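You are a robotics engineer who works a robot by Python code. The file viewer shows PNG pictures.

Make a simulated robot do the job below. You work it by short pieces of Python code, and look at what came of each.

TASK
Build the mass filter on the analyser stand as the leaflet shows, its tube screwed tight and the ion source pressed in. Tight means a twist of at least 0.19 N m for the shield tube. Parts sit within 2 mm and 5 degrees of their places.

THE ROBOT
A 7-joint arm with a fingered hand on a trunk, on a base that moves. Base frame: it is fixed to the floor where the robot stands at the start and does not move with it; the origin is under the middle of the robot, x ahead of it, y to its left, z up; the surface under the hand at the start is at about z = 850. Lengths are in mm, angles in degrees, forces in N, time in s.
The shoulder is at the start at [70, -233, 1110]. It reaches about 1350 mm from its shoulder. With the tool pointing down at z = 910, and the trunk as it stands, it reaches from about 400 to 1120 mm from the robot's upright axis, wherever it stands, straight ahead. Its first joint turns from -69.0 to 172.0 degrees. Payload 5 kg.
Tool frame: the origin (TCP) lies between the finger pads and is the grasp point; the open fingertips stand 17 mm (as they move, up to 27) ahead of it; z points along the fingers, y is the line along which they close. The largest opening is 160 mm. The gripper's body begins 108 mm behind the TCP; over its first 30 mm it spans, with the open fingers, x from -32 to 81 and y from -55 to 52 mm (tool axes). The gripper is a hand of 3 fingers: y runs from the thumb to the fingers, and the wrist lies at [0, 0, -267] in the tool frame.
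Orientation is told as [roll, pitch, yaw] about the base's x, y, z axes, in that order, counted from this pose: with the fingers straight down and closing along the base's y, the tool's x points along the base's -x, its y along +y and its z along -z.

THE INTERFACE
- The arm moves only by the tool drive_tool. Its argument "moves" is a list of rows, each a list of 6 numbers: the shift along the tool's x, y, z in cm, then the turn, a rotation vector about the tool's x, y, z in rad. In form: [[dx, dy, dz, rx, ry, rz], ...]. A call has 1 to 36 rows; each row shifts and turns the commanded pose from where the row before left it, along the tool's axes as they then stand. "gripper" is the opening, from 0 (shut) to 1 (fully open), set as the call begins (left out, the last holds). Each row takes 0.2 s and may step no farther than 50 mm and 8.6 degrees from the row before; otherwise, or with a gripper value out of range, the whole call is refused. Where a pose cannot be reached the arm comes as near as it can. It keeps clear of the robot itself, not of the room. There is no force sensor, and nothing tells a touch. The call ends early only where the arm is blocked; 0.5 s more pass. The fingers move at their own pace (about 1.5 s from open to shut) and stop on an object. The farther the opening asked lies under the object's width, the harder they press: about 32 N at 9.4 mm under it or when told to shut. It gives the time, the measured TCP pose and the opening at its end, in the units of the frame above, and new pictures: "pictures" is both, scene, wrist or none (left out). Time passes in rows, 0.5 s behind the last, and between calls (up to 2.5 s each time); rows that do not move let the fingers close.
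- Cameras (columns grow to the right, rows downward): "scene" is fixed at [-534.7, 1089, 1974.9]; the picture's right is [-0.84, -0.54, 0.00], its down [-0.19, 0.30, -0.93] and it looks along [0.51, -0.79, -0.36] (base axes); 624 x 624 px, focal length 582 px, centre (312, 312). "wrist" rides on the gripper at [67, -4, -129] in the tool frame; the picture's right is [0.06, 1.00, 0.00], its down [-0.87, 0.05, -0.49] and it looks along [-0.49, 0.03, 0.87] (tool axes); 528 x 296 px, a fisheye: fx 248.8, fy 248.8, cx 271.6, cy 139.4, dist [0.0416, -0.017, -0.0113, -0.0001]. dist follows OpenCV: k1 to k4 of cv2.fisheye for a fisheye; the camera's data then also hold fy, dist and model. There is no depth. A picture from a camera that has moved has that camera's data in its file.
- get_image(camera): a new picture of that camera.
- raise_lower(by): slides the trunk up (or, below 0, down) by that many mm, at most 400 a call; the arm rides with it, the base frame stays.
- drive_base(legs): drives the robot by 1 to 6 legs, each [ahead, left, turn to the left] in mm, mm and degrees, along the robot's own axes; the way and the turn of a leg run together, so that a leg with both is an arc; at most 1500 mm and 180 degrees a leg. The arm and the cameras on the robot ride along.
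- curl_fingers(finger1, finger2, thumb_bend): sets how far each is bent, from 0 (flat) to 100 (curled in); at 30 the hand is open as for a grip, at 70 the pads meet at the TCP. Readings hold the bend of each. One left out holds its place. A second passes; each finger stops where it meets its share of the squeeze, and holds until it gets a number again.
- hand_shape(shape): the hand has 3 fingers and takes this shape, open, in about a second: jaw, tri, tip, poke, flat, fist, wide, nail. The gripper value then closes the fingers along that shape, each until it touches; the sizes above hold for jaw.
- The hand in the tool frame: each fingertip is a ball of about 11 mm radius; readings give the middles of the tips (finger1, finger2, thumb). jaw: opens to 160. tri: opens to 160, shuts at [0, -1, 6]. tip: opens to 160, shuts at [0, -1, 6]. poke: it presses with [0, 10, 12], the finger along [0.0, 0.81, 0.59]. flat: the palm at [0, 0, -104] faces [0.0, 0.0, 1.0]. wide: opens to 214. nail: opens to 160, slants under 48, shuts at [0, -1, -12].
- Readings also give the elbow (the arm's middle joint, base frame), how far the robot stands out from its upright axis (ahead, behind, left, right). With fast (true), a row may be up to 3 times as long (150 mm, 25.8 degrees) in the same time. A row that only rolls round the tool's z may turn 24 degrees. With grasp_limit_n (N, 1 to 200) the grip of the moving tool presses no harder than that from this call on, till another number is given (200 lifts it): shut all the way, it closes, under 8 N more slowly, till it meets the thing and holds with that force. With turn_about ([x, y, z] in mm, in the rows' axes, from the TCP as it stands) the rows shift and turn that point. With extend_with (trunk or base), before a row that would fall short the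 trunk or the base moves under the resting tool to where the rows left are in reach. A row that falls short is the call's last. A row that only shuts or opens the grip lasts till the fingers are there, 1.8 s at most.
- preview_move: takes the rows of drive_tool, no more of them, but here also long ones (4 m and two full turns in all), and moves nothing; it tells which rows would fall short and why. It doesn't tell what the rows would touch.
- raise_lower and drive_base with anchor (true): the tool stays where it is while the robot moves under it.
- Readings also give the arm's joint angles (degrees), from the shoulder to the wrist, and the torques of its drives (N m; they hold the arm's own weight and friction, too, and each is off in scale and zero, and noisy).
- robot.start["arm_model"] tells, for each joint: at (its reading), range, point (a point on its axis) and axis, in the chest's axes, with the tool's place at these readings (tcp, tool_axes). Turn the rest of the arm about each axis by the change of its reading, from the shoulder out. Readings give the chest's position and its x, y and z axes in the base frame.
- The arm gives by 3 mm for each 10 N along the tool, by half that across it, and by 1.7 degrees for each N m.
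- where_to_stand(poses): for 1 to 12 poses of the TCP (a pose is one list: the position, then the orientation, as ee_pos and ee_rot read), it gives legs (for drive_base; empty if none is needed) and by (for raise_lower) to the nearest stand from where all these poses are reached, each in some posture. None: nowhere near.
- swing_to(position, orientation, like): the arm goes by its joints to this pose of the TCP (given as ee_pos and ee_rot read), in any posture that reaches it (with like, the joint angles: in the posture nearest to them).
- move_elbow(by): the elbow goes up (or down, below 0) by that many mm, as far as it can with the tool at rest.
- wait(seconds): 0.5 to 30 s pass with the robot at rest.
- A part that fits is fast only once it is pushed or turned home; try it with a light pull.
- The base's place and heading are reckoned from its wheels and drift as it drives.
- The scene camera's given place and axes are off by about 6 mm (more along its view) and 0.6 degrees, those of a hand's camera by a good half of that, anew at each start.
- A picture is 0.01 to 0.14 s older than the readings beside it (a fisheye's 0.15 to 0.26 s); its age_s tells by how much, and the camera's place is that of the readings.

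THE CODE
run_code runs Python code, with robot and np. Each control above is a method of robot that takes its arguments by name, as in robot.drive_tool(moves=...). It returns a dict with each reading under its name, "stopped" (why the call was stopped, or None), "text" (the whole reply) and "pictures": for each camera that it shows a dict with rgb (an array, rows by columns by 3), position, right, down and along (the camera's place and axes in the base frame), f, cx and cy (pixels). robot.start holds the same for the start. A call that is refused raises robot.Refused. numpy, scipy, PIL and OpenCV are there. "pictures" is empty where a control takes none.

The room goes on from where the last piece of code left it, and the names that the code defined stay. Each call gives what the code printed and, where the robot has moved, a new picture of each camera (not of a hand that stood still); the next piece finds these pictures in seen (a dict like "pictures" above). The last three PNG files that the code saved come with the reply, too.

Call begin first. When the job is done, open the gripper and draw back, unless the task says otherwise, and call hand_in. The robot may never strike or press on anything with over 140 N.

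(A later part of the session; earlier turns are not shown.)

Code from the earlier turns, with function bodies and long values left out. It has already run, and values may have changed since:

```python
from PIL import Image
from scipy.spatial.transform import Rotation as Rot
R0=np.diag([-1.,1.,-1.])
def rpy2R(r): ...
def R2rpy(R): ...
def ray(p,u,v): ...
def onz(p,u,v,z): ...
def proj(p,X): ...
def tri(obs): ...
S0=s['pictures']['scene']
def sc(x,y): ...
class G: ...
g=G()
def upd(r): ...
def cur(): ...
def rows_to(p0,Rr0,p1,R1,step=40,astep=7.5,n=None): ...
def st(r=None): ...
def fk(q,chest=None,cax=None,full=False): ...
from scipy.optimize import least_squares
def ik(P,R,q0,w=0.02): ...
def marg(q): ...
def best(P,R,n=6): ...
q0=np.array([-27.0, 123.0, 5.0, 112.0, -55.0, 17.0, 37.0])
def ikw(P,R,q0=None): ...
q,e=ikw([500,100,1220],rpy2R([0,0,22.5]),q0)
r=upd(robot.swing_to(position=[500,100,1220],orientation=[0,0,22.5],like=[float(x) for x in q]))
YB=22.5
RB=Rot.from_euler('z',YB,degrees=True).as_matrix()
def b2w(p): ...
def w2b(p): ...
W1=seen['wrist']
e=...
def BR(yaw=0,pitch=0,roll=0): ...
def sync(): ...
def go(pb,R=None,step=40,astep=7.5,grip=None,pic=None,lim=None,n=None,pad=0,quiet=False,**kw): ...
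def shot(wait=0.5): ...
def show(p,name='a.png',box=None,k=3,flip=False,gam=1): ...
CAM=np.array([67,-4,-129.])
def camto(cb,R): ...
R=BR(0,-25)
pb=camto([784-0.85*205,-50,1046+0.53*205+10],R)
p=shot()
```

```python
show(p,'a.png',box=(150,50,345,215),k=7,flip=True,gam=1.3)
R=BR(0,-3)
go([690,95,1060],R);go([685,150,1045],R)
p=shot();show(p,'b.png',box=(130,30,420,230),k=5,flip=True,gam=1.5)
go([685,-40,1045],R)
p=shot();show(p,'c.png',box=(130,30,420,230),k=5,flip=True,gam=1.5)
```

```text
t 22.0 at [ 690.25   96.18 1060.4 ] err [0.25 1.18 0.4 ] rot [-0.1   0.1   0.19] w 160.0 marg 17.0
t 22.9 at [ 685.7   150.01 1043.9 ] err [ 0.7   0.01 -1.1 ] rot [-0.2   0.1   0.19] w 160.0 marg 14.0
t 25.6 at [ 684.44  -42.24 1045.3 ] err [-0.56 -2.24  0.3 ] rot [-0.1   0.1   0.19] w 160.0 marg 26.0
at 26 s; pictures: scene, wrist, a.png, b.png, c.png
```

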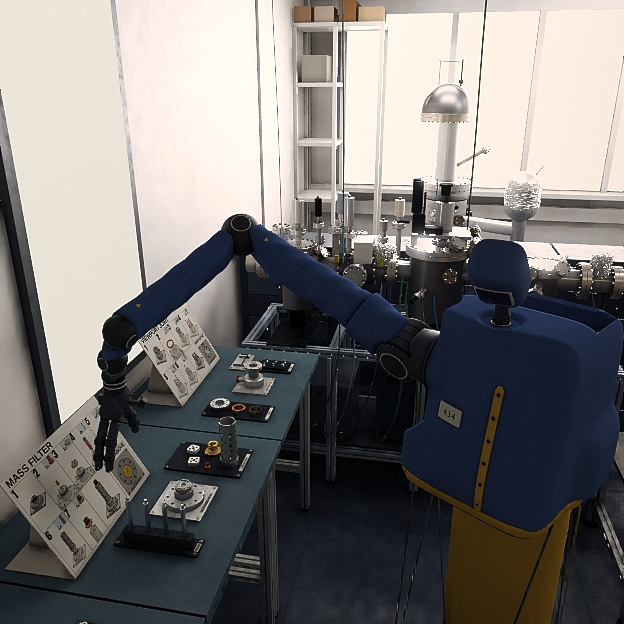

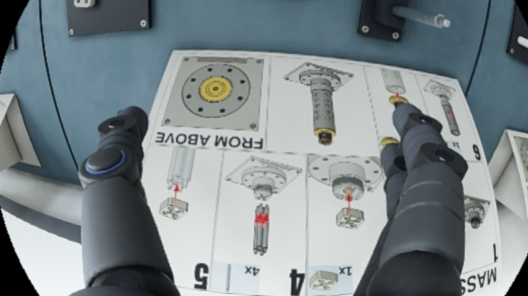

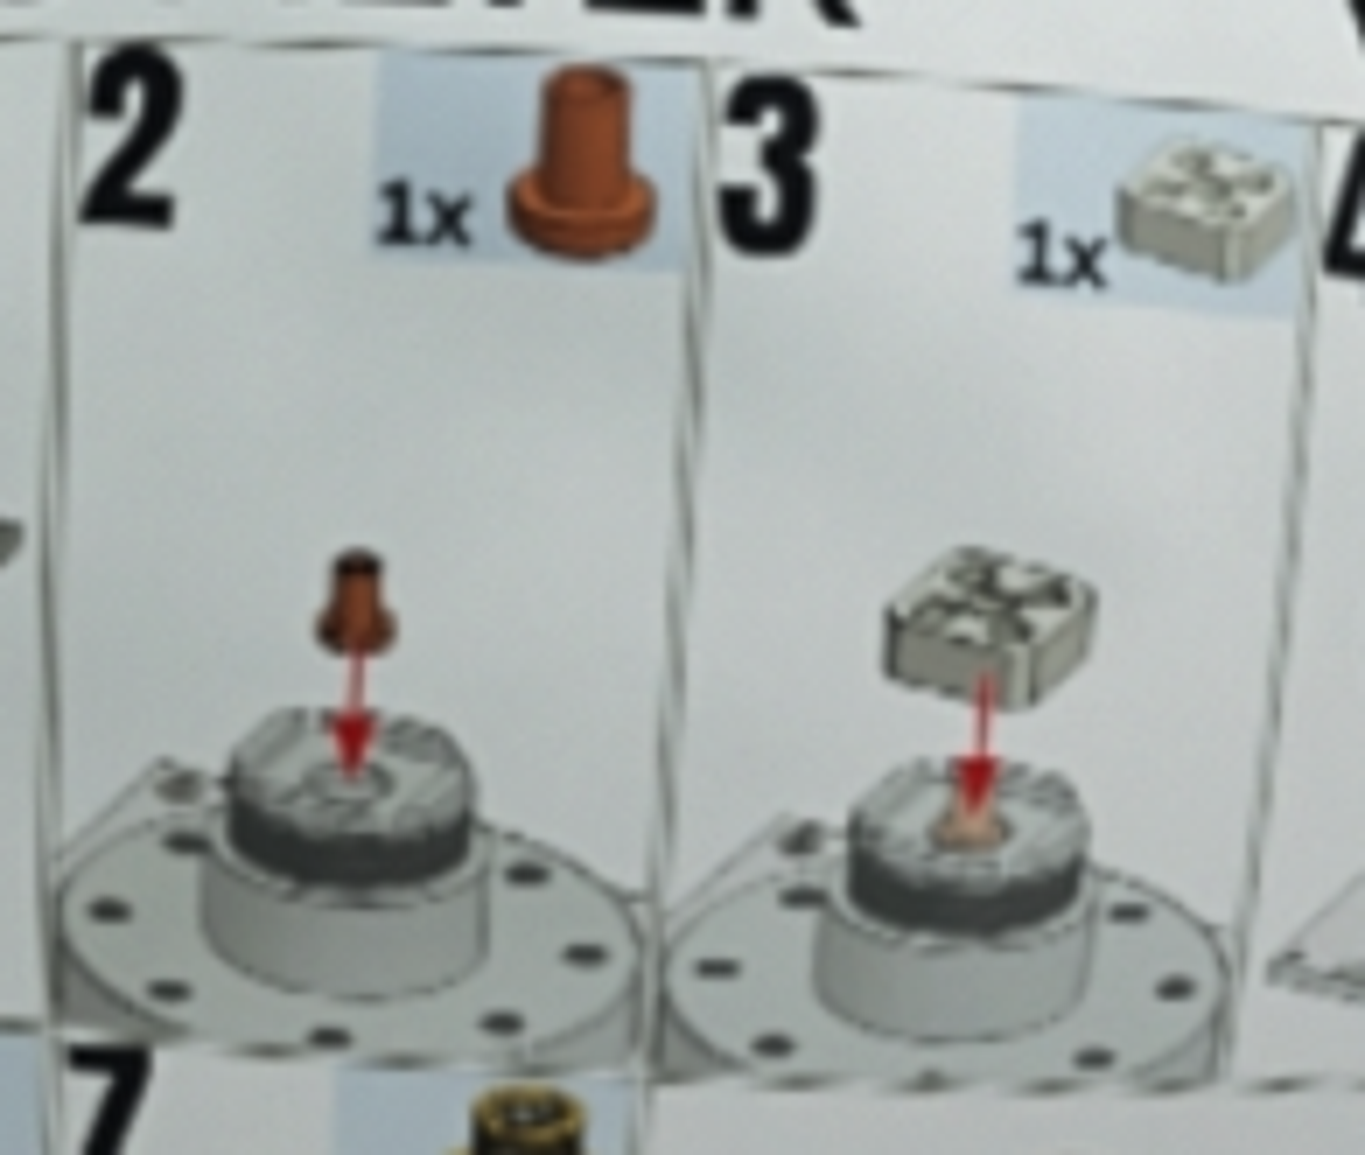

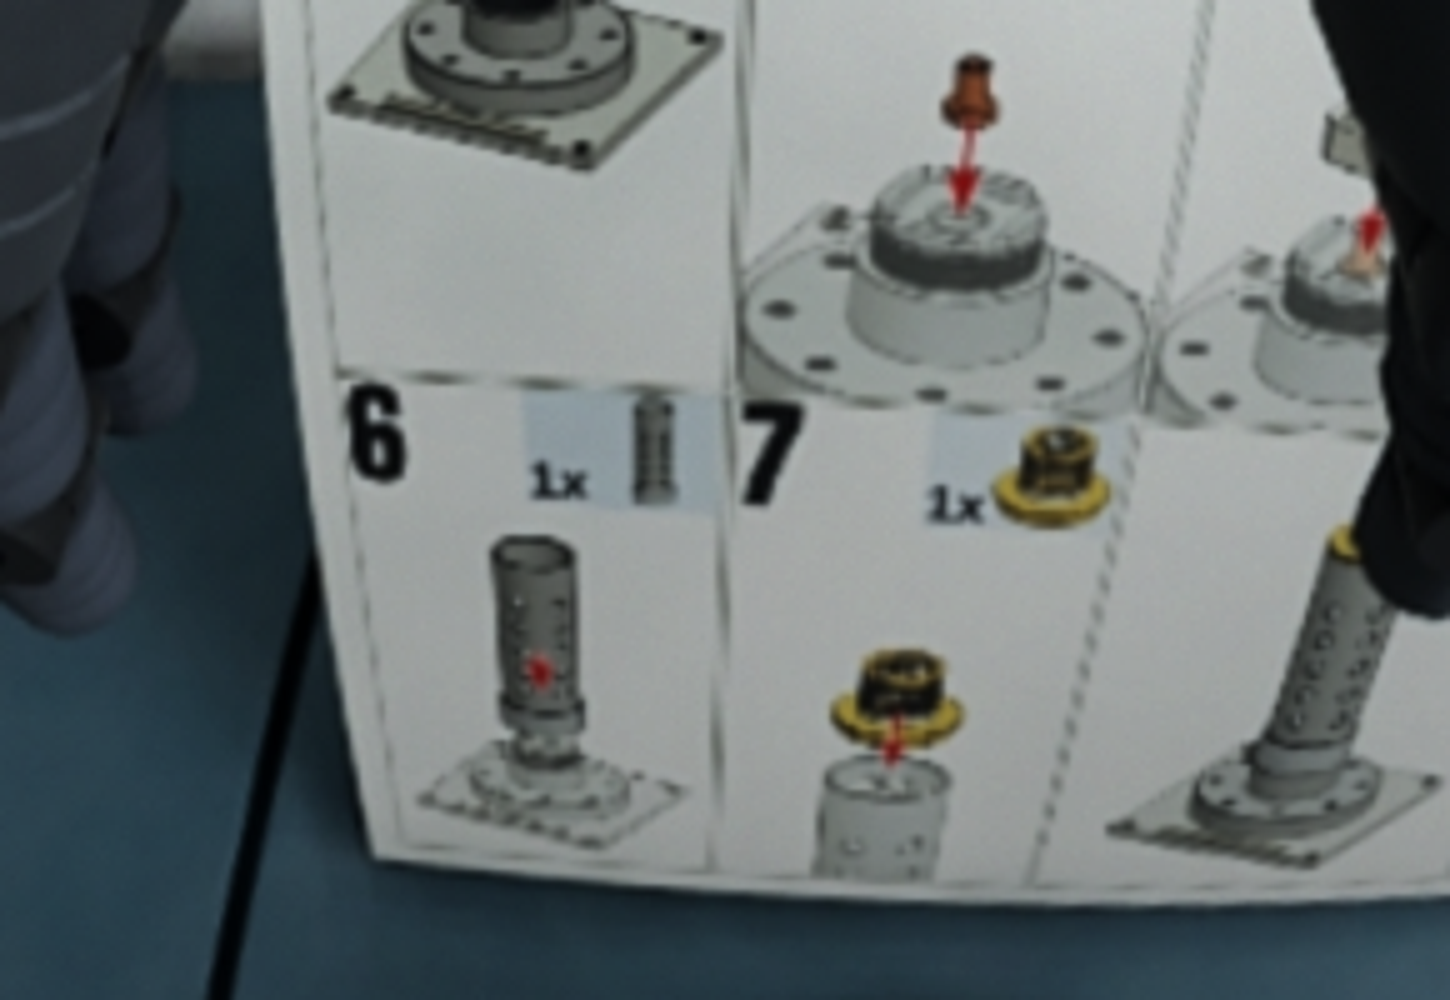

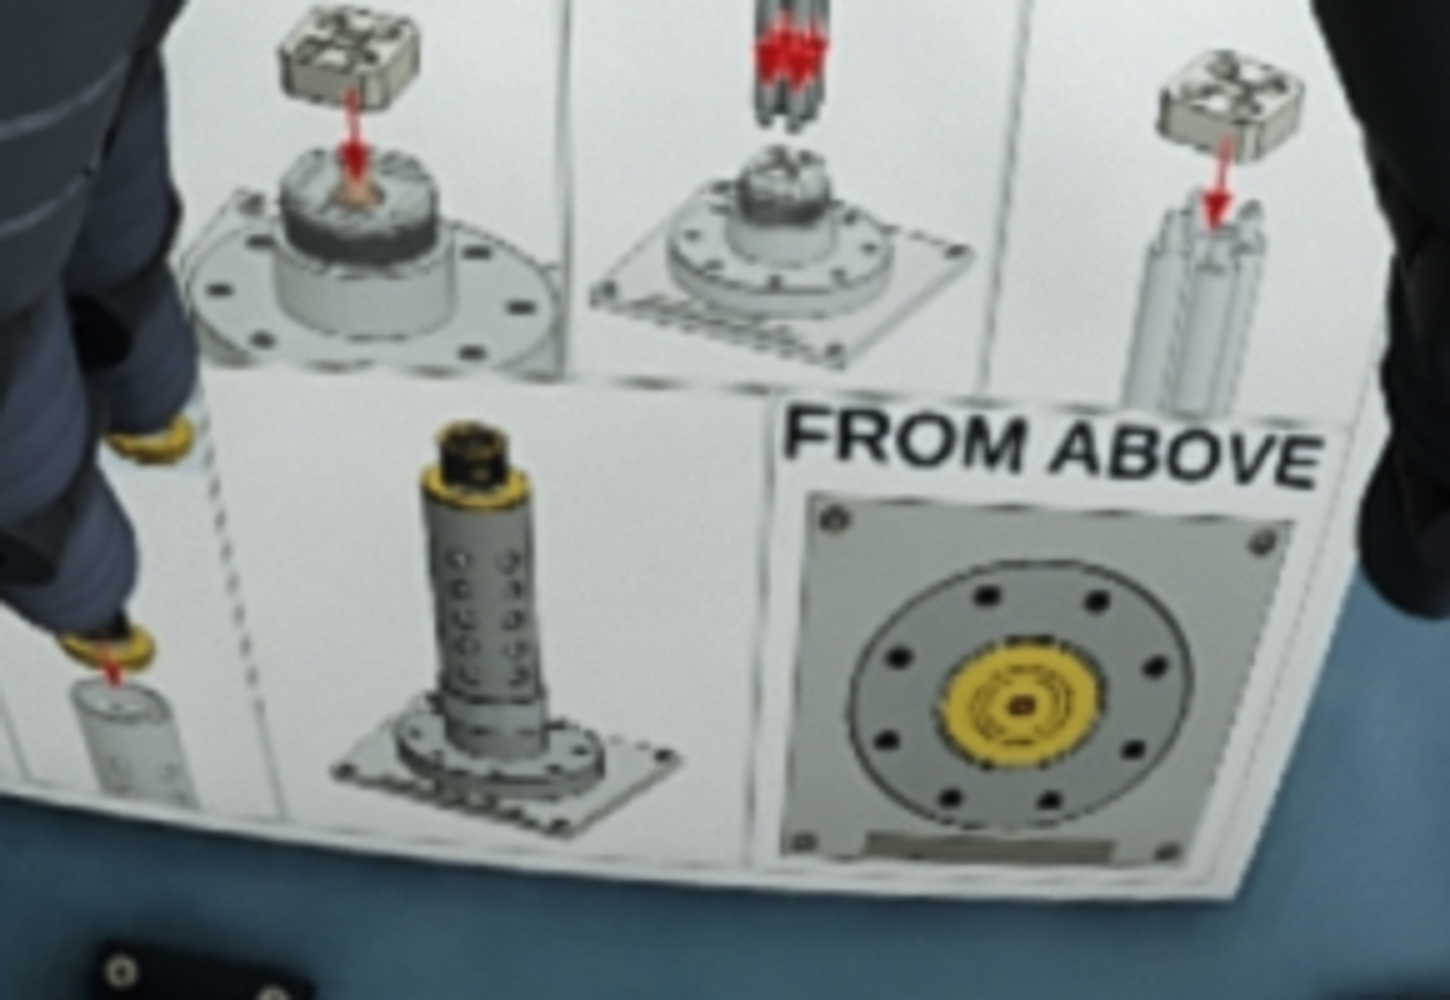

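```python
go([600,-70,1080],BR());
go([523,-73,1000],BR());p1=shot()
go([523,-73,935],BR());p2=shot();show(p2,'a.png',box=(160,20,380,220),k=6,gam=1.5)
R=BR(0,20)
go([523,-73,980],R);
go([515,-73,935],R);p3=shot();show(p3,'b.png',box=(160,20,380,220),k=6,gam=1.5)
show(p1,'c.png')
```

```text
t 27.9 at [ 599.62  -70.1  1080.1 ] err [-0.38 -0.1   0.1 ] rot [-0.1 -0.   0.1] w 160.0 marg 23.0
t 29.6 at [524.96 -73.7  999.8 ] err [ 1.96 -0.7  -0.2 ] rot [0.  0.  0.2] w 160.0 marg 25.0
t 31.0 at [523.23 -73.42 934.1 ] err [ 0.23 -0.42 -0.9 ] rot [-0.1  0.1  0.2] w 160.0 marg 27.0
t 32.4 at [523.99 -72.11 980.5 ] err [0.99 0.89 0.5 ] rot [ 0.28 -0.2  -0.3 ] w 160.0 marg 21.0
t 33.2 at [516.08 -73.71 934.9 ] err [ 1.08 -0.71 -0.1 ] rot [-0.09  0.3  -0.17] w 160.0 marg 24.0
at 34 s; pictures: scene, wrist, a.png, b.png, c.png
```

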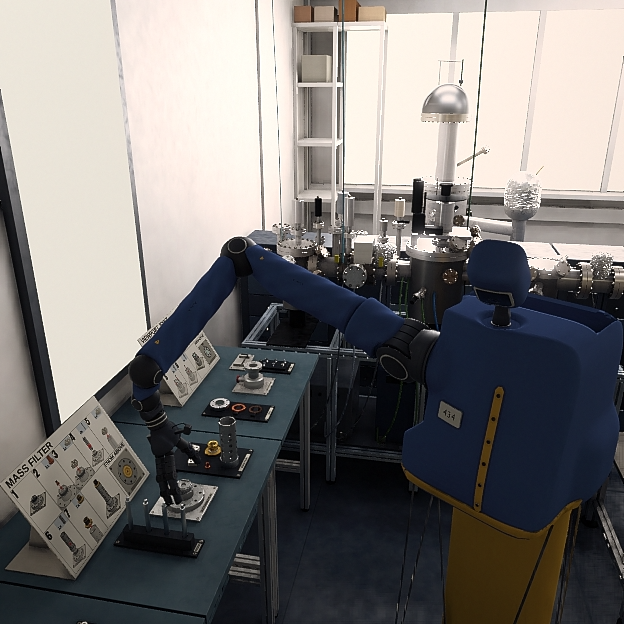

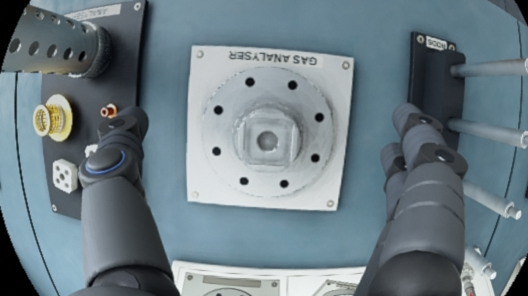

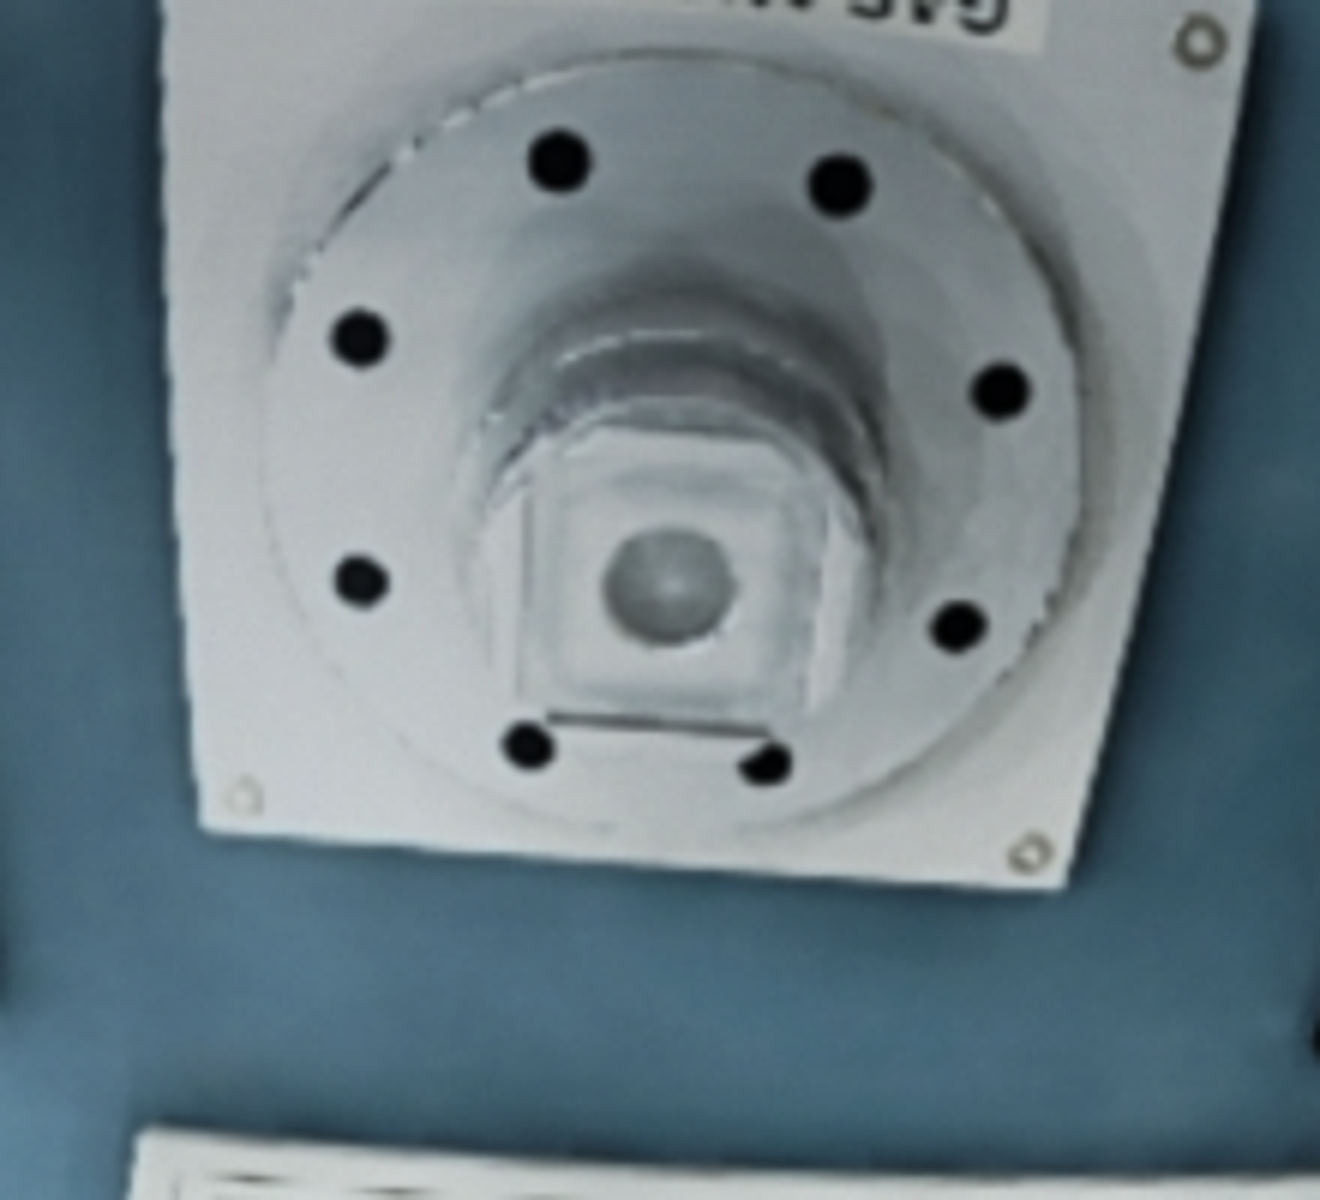

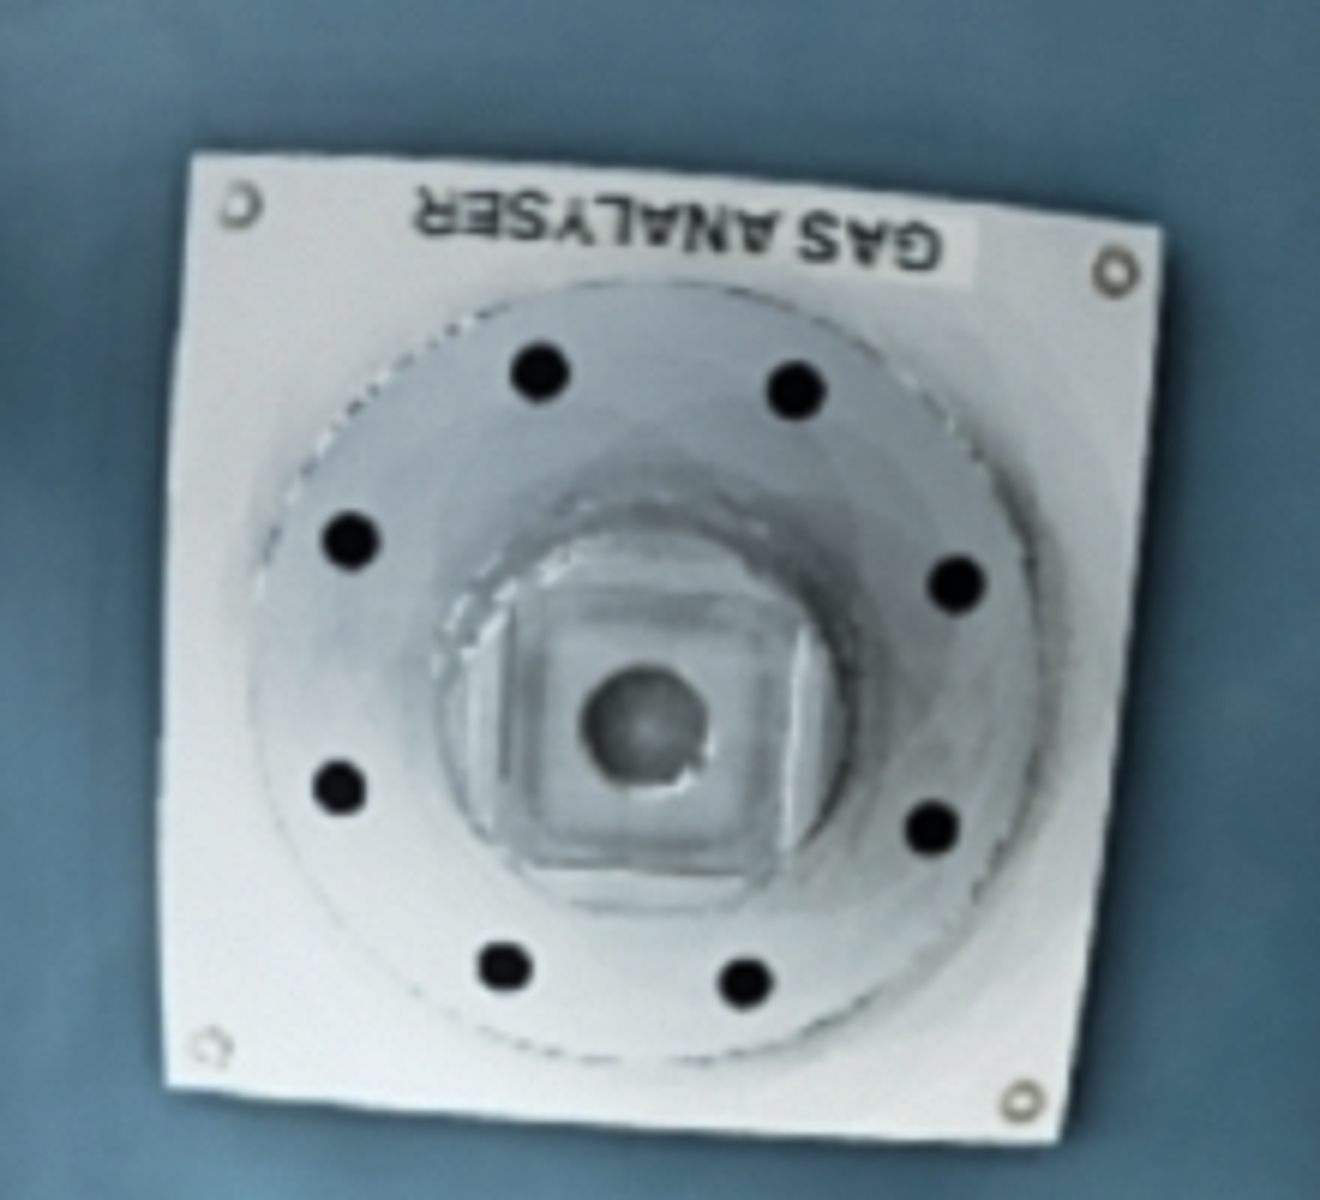

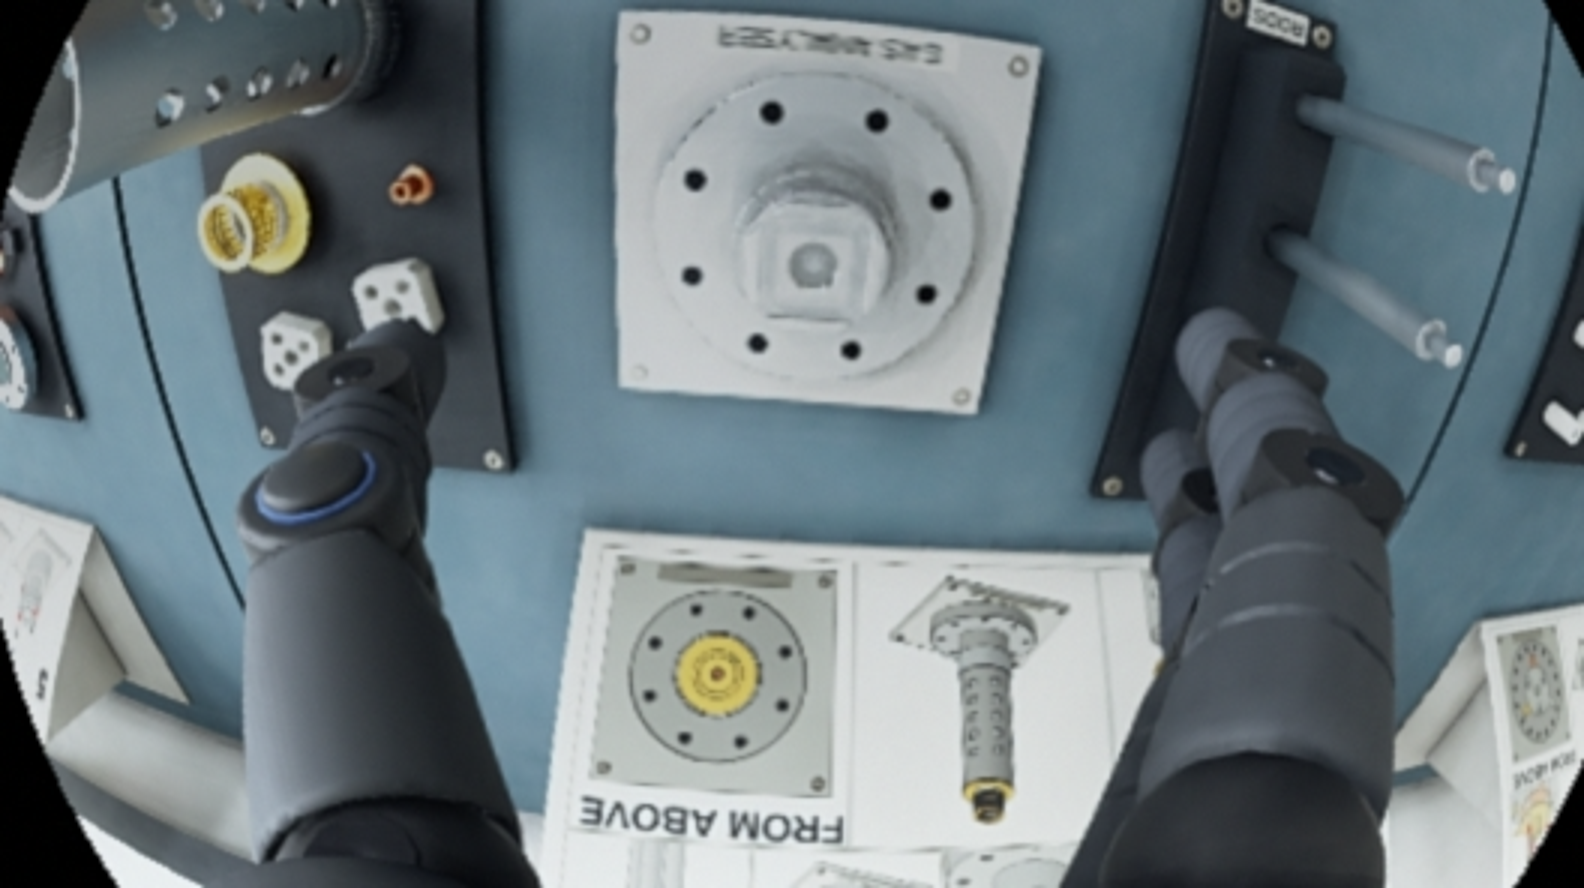

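```python
cal=[p1,p2,p3]
go([523,-73,975],BR(),quiet=True)
for pb,a in [([523,-73,965],(45,0,0)),([523,-73,960],(80,10,0)),([530,-60,1010],(60,-10,10)),([523,-73,965],(-45,0,0)),([523,-73,955],(-90,0,0)),([515,-80,985],(-135,10,0)),([523,-73,960],(-175,0,0)),([523,-73,990],(-90,-12,-10)),([523,-73,970],(0,-20,0)),([523,-73,975],(0,10,14)),([523,-73,975],(0,10,-14)),([490,-73,1070],(0,0,0))]:
    r=go(pb,BR(*a))
    if r['stopped']: break
    cal.append(shot())
def sheet(ps,name,box=None,k=1,cols=3):
    ims=[p['rgb'] if box is None else p['rgb'][box[1]:box[3],box[0]:box[2]] for p in ps]
    while len(ims)%cols: ims.append(ims[0]*0)
    im=np.vstack([np.hstack(ims[i:i+cols]) for i in range(0,len(ims),cols)])
    Image.fromarray(im).resize((im.shape[1]*k,im.shape[0]*k),Image.BICUBIC).save(name)
sheet(cal,'a.png')
```

```text
t 36.5 at [521.79 -72.72 966.4 ] err [-1.21  0.28  1.4 ] rot [0.14 0.   0.  ] w 160.0 marg 28.0
t 38.4 at [522.85 -72.51 958.6 ] err [-0.15  0.49 -1.4 ] rot [-0.08  0.11  0.08] w 160.0 marg 20.0
t 40.8 at [ 529.93  -61.69 1010.7 ] err [-0.07 -1.69  0.7 ] rot [-0.19 -0.12 -0.03] w 160.0 marg 26.0
t 45.2 at [523.22 -72.66 965.5 ] err [0.22 0.34 0.5 ] rot [-0.28  0.14 -0.1 ] w 160.0 marg 24.0
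t 47.6 at [523.88 -73.15 955.2 ] err [ 0.88 -0.15  0.2 ] rot [ 0.1  0.  -0. ] w 160.0 marg 1.0
!! time: 49.5
ee_pos: [510.7, 131.2, 960.2]
ee_rot: [0.1, 1.1, -73.5]
width: 160.0
shape: jaw
bend: [30.0, 30.0, 30.0]
fingertips: [[14.4, 90.1, 6.1], [-15.0, 89.8, 5.8], [-0.1, -91.6, 4.8]]
joint angles: [19.2, 96.0, -25.5, 114.0, -81.0, 2.3, 173.4]
joint torques: [15.77, 41.56, 18.96, -1.91, 0.16, 0.02, -0.11]
elbow: [531.7, -298.2, 1383.0]
out of reach, approached as far as the arm can: row 2 (row 2: joint 7 at its end (1 is at the shoulder); short by 4.0 mm and 6.0 degrees)
joints allow a turn about the tool's z of: [0.0, -350.0]
trunk travel left (down, up): [-728.0, 212.0]
robot x, y, heading: [-262.5, -219.6, 78.0]
stands out: [582.0, 280.0, 280.0, 885.0]
chest position: [-254.6, -218.0, 1329.8]
chest axes: [[0.2073, 0.9783, -0.0021], [-0.9783, 0.2073, 0.0065], [0.0068, 0.0007, 1.0]]
!! time: 51.0
ee_pos: [510.9, 131.8, 958.2]
ee_rot: [0.1, 1.1, -73.9]
width: 160.0
shape: jaw
bend: [30.0, 30.0, 30.0]
fingertips: [[14.4, 90.1, 6.1], [-15.0, 89.8, 5.8], [-0.1, -91.6, 4.8]]
joint angles: [31.9, 94.1, -35.8, 113.6, -84.2, 1.3, 173.3]
joint torques: [15.63, 38.43, 19.37, -0.6, 0.11, 0.11, 0.03]
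elbow: [534.2, -300.5, 1359.0]
out of reach, approached as far as the arm can: row 1 (row 1: joint 5, 7 at its end (1 is at the shoulder); short by 1.0 mm and 7.0 degrees)
joints allow a turn about the tool's z of: [0.0, -340.0]
trunk travel left (down, up): [-721.0, 219.0]
robot x, y, heading: [-262.5, -219.6, 78.0]
stands out: [583.0, 280.0, 280.0, 885.0]
chest position: [-254.3, -218.3, 1327.8]
chest axes: [[0.2074, 0.9783, -0.0022], [-0.9782, 0.2074, 0.0065], [0.0068, 0.0008, 1.0]]
t 54.1 at [523.98 -73.19 991.6 ] err [ 0.98 -0.19  1.6 ] rot [ 0.2   0.1  -0.02] w 160.0 marg 4.0
t 57.7 at [522.28 -73.89 970.8 ] err [-0.72 -0.89  0.8 ] rot [-0.  -0.  -0.3] w 160.0 marg 17.0
t 59.5 at [522.96 -74.07 975.5 ] err [-0.04 -1.07  0.5 ] rot [ 0.2  -0.1   0.07] w 160.0 marg 33.0
t 61.5 at [522.72 -74.4  975.5 ] err [-0.28 -1.4   0.5 ] rot [-0.  -0.1 -0.1] w 160.0 marg 17.0
t 63.9 at [ 488.19  -74.93 1071.9 ] err [-1.81 -1.93  1.9 ] rot [-0.2 -0.1 -0. ] w 160.0 marg 19.0
at 64 s; pictures: scene, wrist, a.png
```

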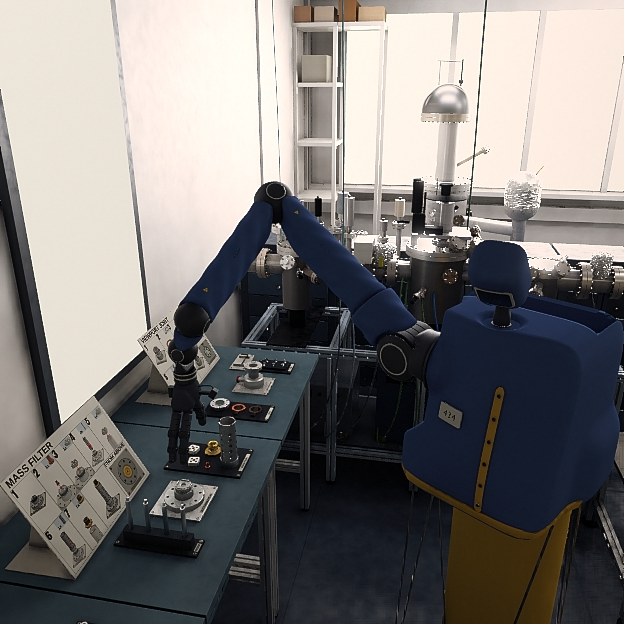

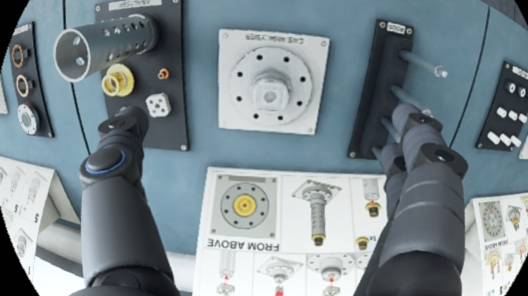

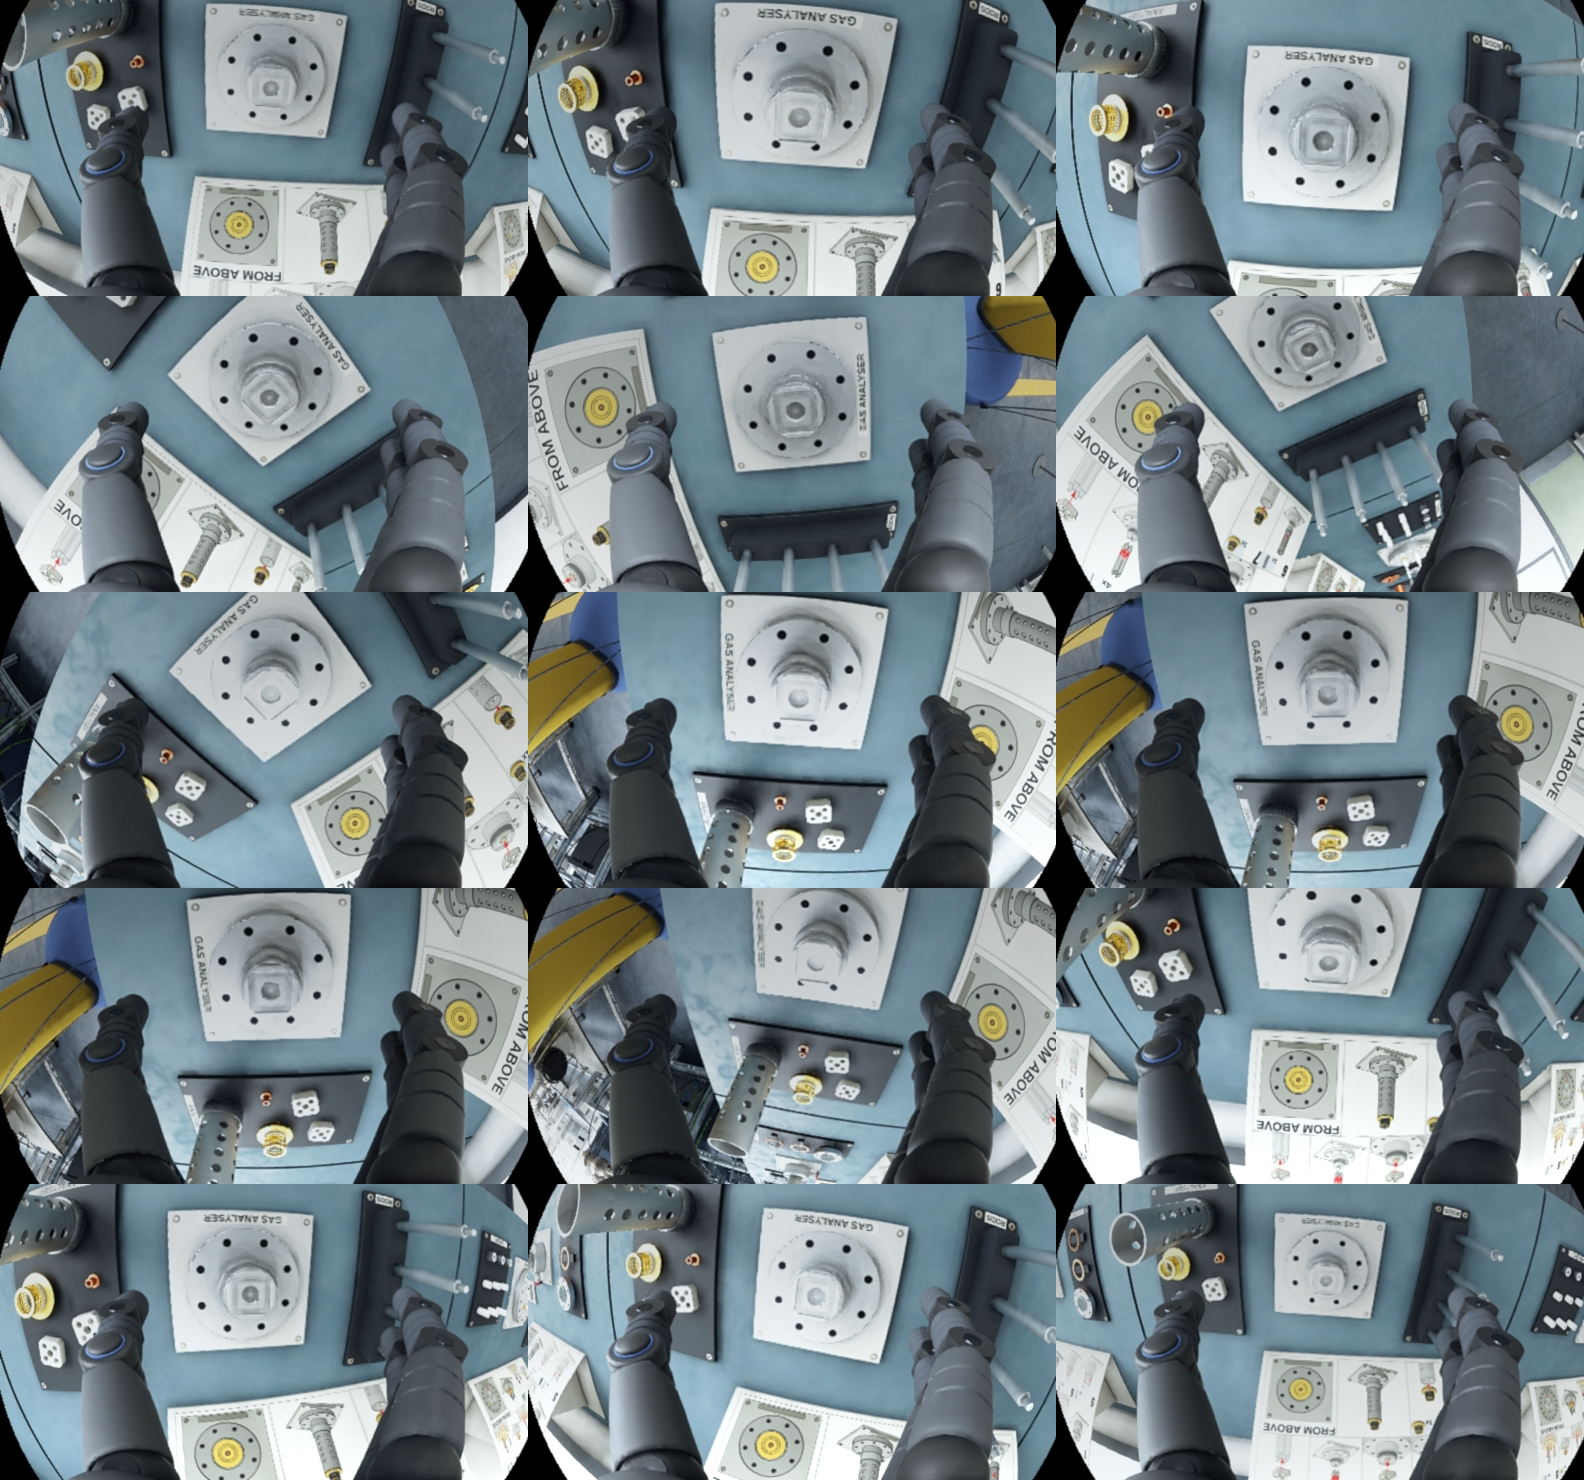

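```python
from scipy import ndimage as ndi
def gray(p): return p['rgb'].astype(float).mean(2)
def blob(gr,u,v,rad=7,search=7):
    H,W=gr.shape
    ui,vi=int(round(u)),int(round(v))
    if ui<rad+2 or vi<rad or ui>W-rad-2 or vi>H-rad-2: return None
    sm=ndi.gaussian_filter(gr,1.2)
    x0,y0=max(0,ui-search),max(0,vi-search)
    sub=sm[y0:vi+search+1,x0:ui+search+1];j,i=np.unravel_index(sub.argmin(),sub.shape);ui,vi=x0+i,y0+j
    for it in range(3):
        if ui<rad or vi<rad or ui>W-rad-1 or vi>H-rad-1: return None
        sub=gr[vi-rad:vi+rad+1,ui-rad:ui+rad+1];yy,xx=np.mgrid[-rad:rad+1,-rad:rad+1];rr=np.hypot(xx,yy)
        ring=(rr>rad-1.2)&(rr<=rad+.3);bg=np.median(sub[ring]);mn=sub.min()
        if bg-mn<60 or sub[ring].min()<bg-0.45*(bg-mn): 
            if it>0: return None
        w=np.clip(((bg-sub)/(bg-mn)-0.25)/0.5,0,1)*(rr<=rad)
        if w.sum()<2: return None
        cu,cv=ui+(w*xx).sum()/w.sum(),vi+(w*yy).sum()/w.sum()
        ui,vi=int(round(cu)),int(round(cv))
    return cu,cv,w.sum()
# nominal mount
def Rc(p): return np.array([p['right'],p['down'],p['along']]).T
ms=np.array([np.r_[p['R'].T@(p['position']-p['P']),Rot.from_matrix(p['R'].T@Rc(p)).as_rotvec()] for p in cal]);print(ms.mean(0),ms.std(0))
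M0t=ms.mean(0)[:3];M0R=Rot.from_rotvec(ms.mean(0)[3:]).as_matrix()
X,e=tri([(p2,160+559/6-.5,20+160/6-.5),(p3,160+540/6-.5,20+373/6-.5),(p1,771/3-.5,112/3-.5)]);print(w2b(X),e)
X2,e=tri([(p2,160+958/6-.5,20+626/6-.5),(p3,160+931/6-.5,20+828/6-.5),(p1,926/3-.5,294/3-.5)]);print(w2b(X2),e)
X3,e=tri([(p2,160+765/6-.5,20+764/6-.5),(p3,160+745/6-.5,20+983/6-.5),(p1,851/3-.5,350/3-.5)]);print(w2b(X3),e, np.linalg.norm(X-X3), w2b((X+X3)/2))
```

```text
[  68.45   -3.86 -128.23   -0.41   -0.39    1.47] [1.35 1.81 1.01 0.   0.   0.  ]
[481.15 -90.83 879.83] [1.14, 0.54, 0.96]
[540.98 -33.48 877.2 ] [1.09, 0.86, 1.36]
[564.85 -58.21 877.11] [1.1, 0.87, 1.2] 89.88073847213806 [523.   -74.52 878.47]
at 64 s; pictures: none, as the robot has not moved
```

```python
print(ms)
def holes(par):
    cx,cy,cz,yaw,rad=par
    a=np.radians(yaw+22.5+45*np.arange(8))
    return np.array([b2w([cx+rad*np.cos(t),cy+rad*np.sin(t),cz]) for t in a])
SP=np.array([523,-74.5,878.5,0,45.])
def detect(p,HH=None,search=7):
    gr=gray(p);HH=holes(SP) if HH is None else HH;uv=proj(p,HH);out={}
    for k,(u,v) in enumerate(uv):
        dist=np.linalg.norm(HH[k]-p['position']);rad=int(np.ceil(3.6*249/dist+2.2))
        b=blob(gr,u,v,rad,search)
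        if b is not None: out[k]=b+(b[2]*(dist/249)**2/abs((HH[k]-p['position'])[2]/dist),)
    return out
for p in cal:
    p['det']=detect(p);print(p['i'],{k:round(v[3]) for k,v in p['det'].items()})
```

```text
[[  69.1    -3.5  -127.2    -0.41   -0.39    1.47]
 [  69.62   -5.76 -128.28   -0.41   -0.39    1.47]
 [  70.12   -2.84 -127.43   -0.41   -0.39    1.47]
 [  68.07   -2.11 -126.4    -0.41   -0.39    1.47]
 [  67.33   -0.88 -130.42   -0.41   -0.39    1.47]
 [  67.63   -2.62 -127.7    -0.41   -0.39    1.47]
 [  69.29   -5.67 -128.99   -0.41   -0.39    1.47]
 [  68.05   -7.73 -127.98   -0.41   -0.39    1.47]
 [  65.48   -5.22 -127.     -0.41   -0.39    1.47]
 [  67.12   -5.16 -128.94   -0.41   -0.39    1.47]
 [  66.66   -4.98 -128.1    -0.41   -0.39    1.47]
 [  70.29   -2.14 -129.78   -0.41   -0.39    1.47]
 [  69.43   -4.49 -128.57   -0.41   -0.39    1.47]
 [  68.97   -2.38 -128.4    -0.41   -0.39    1.48]
 [  69.66   -2.46 -128.31   -0.41   -0.39    1.47]]
4 {0: 37, 1: 38, 2: 40, 3: 42, 4: 42, 5: 40, 6: 36, 7: 38}
5 {0: 35, 1: 42, 2: 42, 4: 44, 5: 41, 6: 41, 7: 40}
6 {0: 39, 1: 42, 2: 43, 3: 43, 4: 42, 5: 42, 6: 41, 7: 41}
7 {0: 39, 1: 39, 2: 40, 3: 44, 4: 44, 5: 44, 6: 42, 7: 41}
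8 {0: 40, 1: 40, 2: 40, 3: 42, 4: 44, 5: 44, 6: 43, 7: 42}
9 {0: 41, 1: 41, 2: 42, 3: 42, 4: 46, 6: 44, 7: 41}
10 {0: 39, 1: 43, 2: 44, 3: 44, 4: 42, 5: 42, 6: 37, 7: 38}
11 {0: 43, 1: 45, 2: 44, 3: 42, 4: 40, 5: 37, 6: 40, 7: 41}
12 {0: 43, 1: 45, 2: 44, 3: 41, 4: 39, 5: 38, 6: 38, 7: 41}
13 {0: 44, 1: 46, 2: 44, 3: 43, 4: 39, 5: 39, 6: 38, 7: 40}
14 {0: 44, 1: 46, 2: 43, 3: 42, 4: 37, 5: 21, 6: 39, 7: 40}
15 {1: 40, 2: 44, 3: 47, 4: 47, 5: 43, 6: 39}
16 {0: 39, 1: 40, 2: 40, 3: 43, 4: 42, 5: 43, 6: 40, 7: 39}
17 {0: 39, 1: 40, 2: 43, 3: 43, 4: 41, 5: 40, 6: 37, 7: 40}
18 {0: 33, 1: 33, 2: 36, 3: 35, 4: 37, 5: 35, 6: 34, 7: 36}
at 64 s; pictures: none, as the robot has not moved
```

```python
def mk(p,pos,R):
    q=dict(p);q['position']=pos;q['right'],q['down'],q['along']=R.T;return q
def toolpose(p,src):
    if src=='ee': return p['P'],p['R']
    if src=='cmd': return p['cp'],p['cR']
    if src=='cam':
        R=Rc(p)@M0R.T;return p['position']-R@M0t,R
    if src=='avg':
        a=[toolpose(p,k) for k in ('ee','cam')];return np.mean([x[0] for x in a],0),Rot.from_matrix([x[1] for x in a]).mean().as_matrix()
def good(p): return {k:v for k,v in p['det'].items() if v[3]>0.88*np.median([x[3] for x in p['det'].values()])}
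def fit(src,ps,sp=0.8,sr=0.15,pp=False):
    def f(x):
        Mt=M0t+x[:3];MR=M0R@Rot.from_rotvec(np.radians(x[3:6])).as_matrix();H=holes(SP+x[6:11]);res=[]
        for i,p in enumerate(ps):
            P,R=toolpose(p,src);d=x[13+6*i:19+6*i];P=P+d[:3];R=Rot.from_rotvec(np.radians(d[3:])).as_matrix()@R
            c=mk(p,P+R@Mt,R@MR);gd=good(p);ks=list(gd)
            res+=list(((proj(c,H[ks])+x[11:13]-np.array([gd[k][:2] for k in ks]))/0.15).ravel())+list(d[:3]/sp)+list(d[3:]/sr)
        return np.r_[res,x[:3]/4,x[3:6]/.5,x[11:13]/(0.5 if pp else 0.001)]
    o=least_squares(f,np.zeros(13+6*len(ps)));cov=np.linalg.inv(o.jac.T@o.jac)
    print(src,'cost',o.cost.round(1),'mount',o.x[:6],'+-',np.sqrt(np.diag(cov))[:6],'stand',SP+o.x[6:11],np.sqrt(np.diag(cov))[6:11],o.x[11:13]);d=o.x[13:].reshape(-1,6);print(' pose dev std',d.std(0))
    return o.x,d
use=[p for p in cal if p['i'] not in (12,13)]
for src in ('ee','cam','avg','cmd'): x,d=fit(src,use)
print(np.c_[d[:,:3]@RB,d[:,3:]@RB])
```

```text
ee cost 21.5 mount [ 2.94  0.9  -1.88 -0.19  0.12 -0.12] +- [0.68 0.62 1.37 0.1  0.18 0.27] stand [524.02 -72.79 874.51  -0.95  46.09] [0.33 0.33 1.35 0.31 0.32] [-0. -0.]
 pose dev std [0.66 0.45 0.63 0.04 0.03 0.04]
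cam cost 21.6 mount [ 4.12  1.12 -0.89 -0.18  0.08 -0.12] +- [0.68 0.62 1.37 0.1  0.18 0.27] stand [521.52 -72.38 874.17  -0.97  45.99] [0.33 0.33 1.34 0.31 0.32] [-0. -0.]
 pose dev std [0.63 0.58 0.59 0.03 0.04 0.05]
avg cost 15.6 mount [ 3.53  1.01 -1.41 -0.19  0.1  -0.12] +- [0.68 0.62 1.37 0.1  0.18 0.27] stand [522.77 -72.58 874.35  -0.96  46.04] [0.33 0.33 1.35 0.31 0.32] [-0. -0.]
 pose dev std [0.53 0.31 0.45 0.02 0.03 0.03]
cmd cost 23.5 mount [ 1.46  0.9  -1.56 -0.09  0.15 -0.35] +- [0.68 0.61 1.37 0.11 0.18 0.27] stand [523.61 -72.33 877.25  -0.7   45.37] [0.33 0.33 1.34 0.31 0.32] [-0. -0.]
 pose dev std [0.4  0.51 0.52 0.06 0.03 0.12]
[[ 0.36 -0.17 -0.71 -0.01 -0.01  0.15]
 [ 0.31 -0.83 -0.37 -0.09 -0.02  0.15]
 [ 0.16  0.79 -0.12  0.03  0.03 -0.13]
 [ 0.01  0.46 -0.14  0.09  0.01  0.01]
 [-0.61  0.34 -0.41  0.02  0.04  0.01]
 [-0.5  -0.89 -0.33 -0.04  0.02  0.01]
 [-0.46  0.39  0.3  -0.01  0.   -0.04]
 [-0.08  0.44 -0.42  0.07 -0.03  0.04]
 [ 0.06  0.29  0.31  0.02  0.07  0.02]
 [ 0.45 -0.49  0.8   0.07 -0.03 -0.32]
 [-0.02  0.45  1.23  0.05 -0.04  0.11]
 [ 0.48  0.01 -0.02  0.06 -0.04 -0.05]
 [-0.15 -0.79 -0.14 -0.1   0.02  0.02]]
at 64 s; pictures: none, as the robot has not moved
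```

```python
x,d=fit('avg',use)
Mt=M0t+x[:3];MR=M0R@Rot.from_rotvec(np.radians(x[3:6])).as_matrix();SP=SP+x[6:11];print(Mt,SP)
SC=np.array([SP[0],SP[1]]);SY=SP[3];ZF=SP[2]
EXTRA={}
def refine(p,quiet=True,det=None,excl=()):
    P,R=toolpose(p,'avg');c=mk(p,P+R@Mt,R@MR)
    if det is None:
        det=detect(c,search=4)
        if det:
            med=np.median([v[3] for v in det.values()]);det={k:v for k,v in det.items() if v[3]>0.86*med and k not in excl}
    H=holes(SP);ks=list(det)
    def mkc(d):
        Pn=P+d[:3];Rn=Rot.from_rotvec(np.radians(d[3:])).as_matrix()@R
        c=mk(p,Pn+Rn@Mt,Rn@MR);c['TP']=Pn;c['TR']=Rn;return c
    d=np.zeros(6);rms=None
    if len(ks)>=2:
        f=lambda d:np.r_[((proj(mkc(d),H[ks])-np.array([det[k][:2] for k in ks]))/0.1).ravel(),d[:3]/0.8,d[3:]/0.08]
        o=least_squares(f,d,loss='soft_l1');d=o.x;rms=np.sqrt(np.mean(f(d)[:-6]**2))*0.1
    c=mkc(d);c['ks']=ks;c['rms']=rms
    if not quiet: print('shot',p['i'],'holes',ks,'rms',None if rms is None else round(rms,3),'tool',w2b(c['TP']),'vs cmd',w2b(c['TP']-p['cp']),'rot vs cmd',w2b(np.degrees(Rot.from_matrix(c['TR']@p['cR'].T).as_rotvec())))
    return c
C={p['i']:refine(p,False) for p in cal}
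def grid(p,box,name,k=6,step=10,over=None,gam=1):
    from PIL import ImageDraw
    im=p['rgb'][box[1]:box[3],box[0]:box[2]]
    if gam!=1: im=(255*(im/255.)**gam).astype(np.uint8)
    I=Image.fromarray(np.ascontiguousarray(im)).resize((im.shape[1]*k,im.shape[0]*k),Image.BICUBIC);D=ImageDraw.Draw(I)
    if step:
        for u in range(-(-box[0]//step)*step,box[2],step): X=(u-box[0]+.5)*k;D.line([X,0,X,8],fill='red');D.text((X+2,8),str(u),fill='red')
        for v in range(-(-box[1]//step)*step,box[3],step): Y=(v-box[1]+.5)*k;D.line([0,Y,8,Y],fill='red');D.text((10,Y-4),str(v),fill='red')
    for pts,col in (over or []):
        for u,v in proj(p,pts):
            X=(u-box[0]+.5)*k;Y=(v-box[1]+.5)*k;D.ellipse([X-1,Y-1,X+1,Y+1],fill=col)
    if name: I.save(name)
    return I
grid(C[13],(130,150,400,296),'a.png',k=5)
grid(C[15],(0,0,200,160),'b.png',k=6)
```

```text
avg cost 15.6 mount [ 3.53  1.01 -1.41 -0.19  0.1  -0.12] +- [0.68 0.62 1.37 0.1  0.18 0.27] stand [522.77 -72.58 874.35  -0.96  46.04] [0.33 0.33 1.35 0.31 0.32] [-0. -0.]
 pose dev std [0.53 0.31 0.45 0.02 0.03 0.03]
[  71.98   -2.85 -129.64] [522.77 -72.58 874.35  -0.96  46.04]
shot 4 holes [0, 1, 2, 3, 4, 5, 6, 7] rms 0.053 tool [ 523.3  -73.6 1000. ] vs cmd [ 0.3 -0.6 -0. ] rot vs cmd [-0.02  0.06  0.17]
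shot 5 holes [1, 2, 4, 5, 6, 7] rms 0.041 tool [523.28 -74.23 934.5 ] vs cmd [ 0.28 -1.23 -0.5 ] rot vs cmd [-0.08  0.07  0.16]
shot 6 holes [0, 1, 2, 3, 4, 5, 6, 7] rms 0.032 tool [515.77 -72.42 934.46] vs cmd [ 0.77  0.58 -0.54] rot vs cmd [-0.01  0.26 -0.17]
shot 7 holes [0, 1, 2, 3, 4, 5, 6, 7] rms 0.046 tool [522.76 -72.36 965.2 ] vs cmd [-0.24  0.64  0.2 ] rot vs cmd [0.05 0.03 0.  ]
shot 8 holes [0, 1, 2, 3, 4, 5, 6, 7] rms 0.03 tool [521.9  -71.78 959.7 ] vs cmd [-1.1   1.22 -0.3 ] rot vs cmd [-0.08  0.12 -0.02]
shot 9 holes [0, 1, 2, 3, 4, 6, 7] rms 0.037 tool [ 529.23  -60.82 1010.77] vs cmd [-0.77 -0.82  0.77] rot vs cmd [-0.13 -0.1  -0.02]
shot 10 holes [0, 1, 2, 3, 4, 5, 6, 7] rms 0.042 tool [522.17 -73.04 965.74] vs cmd [-0.83 -0.04  0.74] rot vs cmd [-0.25  0.09 -0.1 ]
shot 11 holes [0, 1, 2, 3, 4, 5, 6, 7] rms 0.046 tool [521.87 -73.55 954.78] vs cmd [-1.13 -0.55 -0.22] rot vs cmd [ 0.12 -0.07  0.02]
shot 12 holes [0, 1, 2, 3, 4, 5, 6, 7] rms 0.054 tool [520.69 -74.81 959.34] vs cmd [-1.34 -0.59 -0.86] rot vs cmd [-0.05 -0.08  0.09]
shot 13 holes [0, 1, 2, 3, 4, 5, 6, 7] rms 0.047 tool [521.54 -75.58 958.98] vs cmd [-0.91 -1.83  0.78] rot vs cmd [-0.05 -0.01  0.05]
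shot 14 holes [0, 1, 2, 3, 4, 6, 7] rms 0.064 tool [522.65 -73.47 991.23] vs cmd [-0.35 -0.47  1.23] rot vs cmd [ 0.23  0.24 -0.06]
shot 15 holes [1, 2, 3, 5, 6] rms 0.043 tool [522.81 -73.93 971.53] vs cmd [-0.19 -0.93  1.53] rot vs cmd [-0.01  0.17 -0.44]
shot 16 holes [0, 1, 2, 3, 4, 5, 6, 7] rms 0.032 tool [522.99 -73.47 976.59] vs cmd [-0.01 -0.47  1.59] rot vs cmd [ 0.1  -0.14  0.11]
shot 17 holes [0, 1, 2, 3, 4, 5, 6, 7] rms 0.06 tool [523.43 -73.   975.28] vs cmd [0.43 0.   0.28] rot vs cmd [ 0.12 -0.08 -0.1 ]
shot 18 holes [0, 1, 2, 3, 4, 5, 6, 7] rms 0.045 tool [ 488.6   -73.92 1071.48] vs cmd [-1.4  -0.92  1.48] rot vs cmd [-0.18 -0.1   0.01]
at 64 s; pictures: a.png, b.png
```

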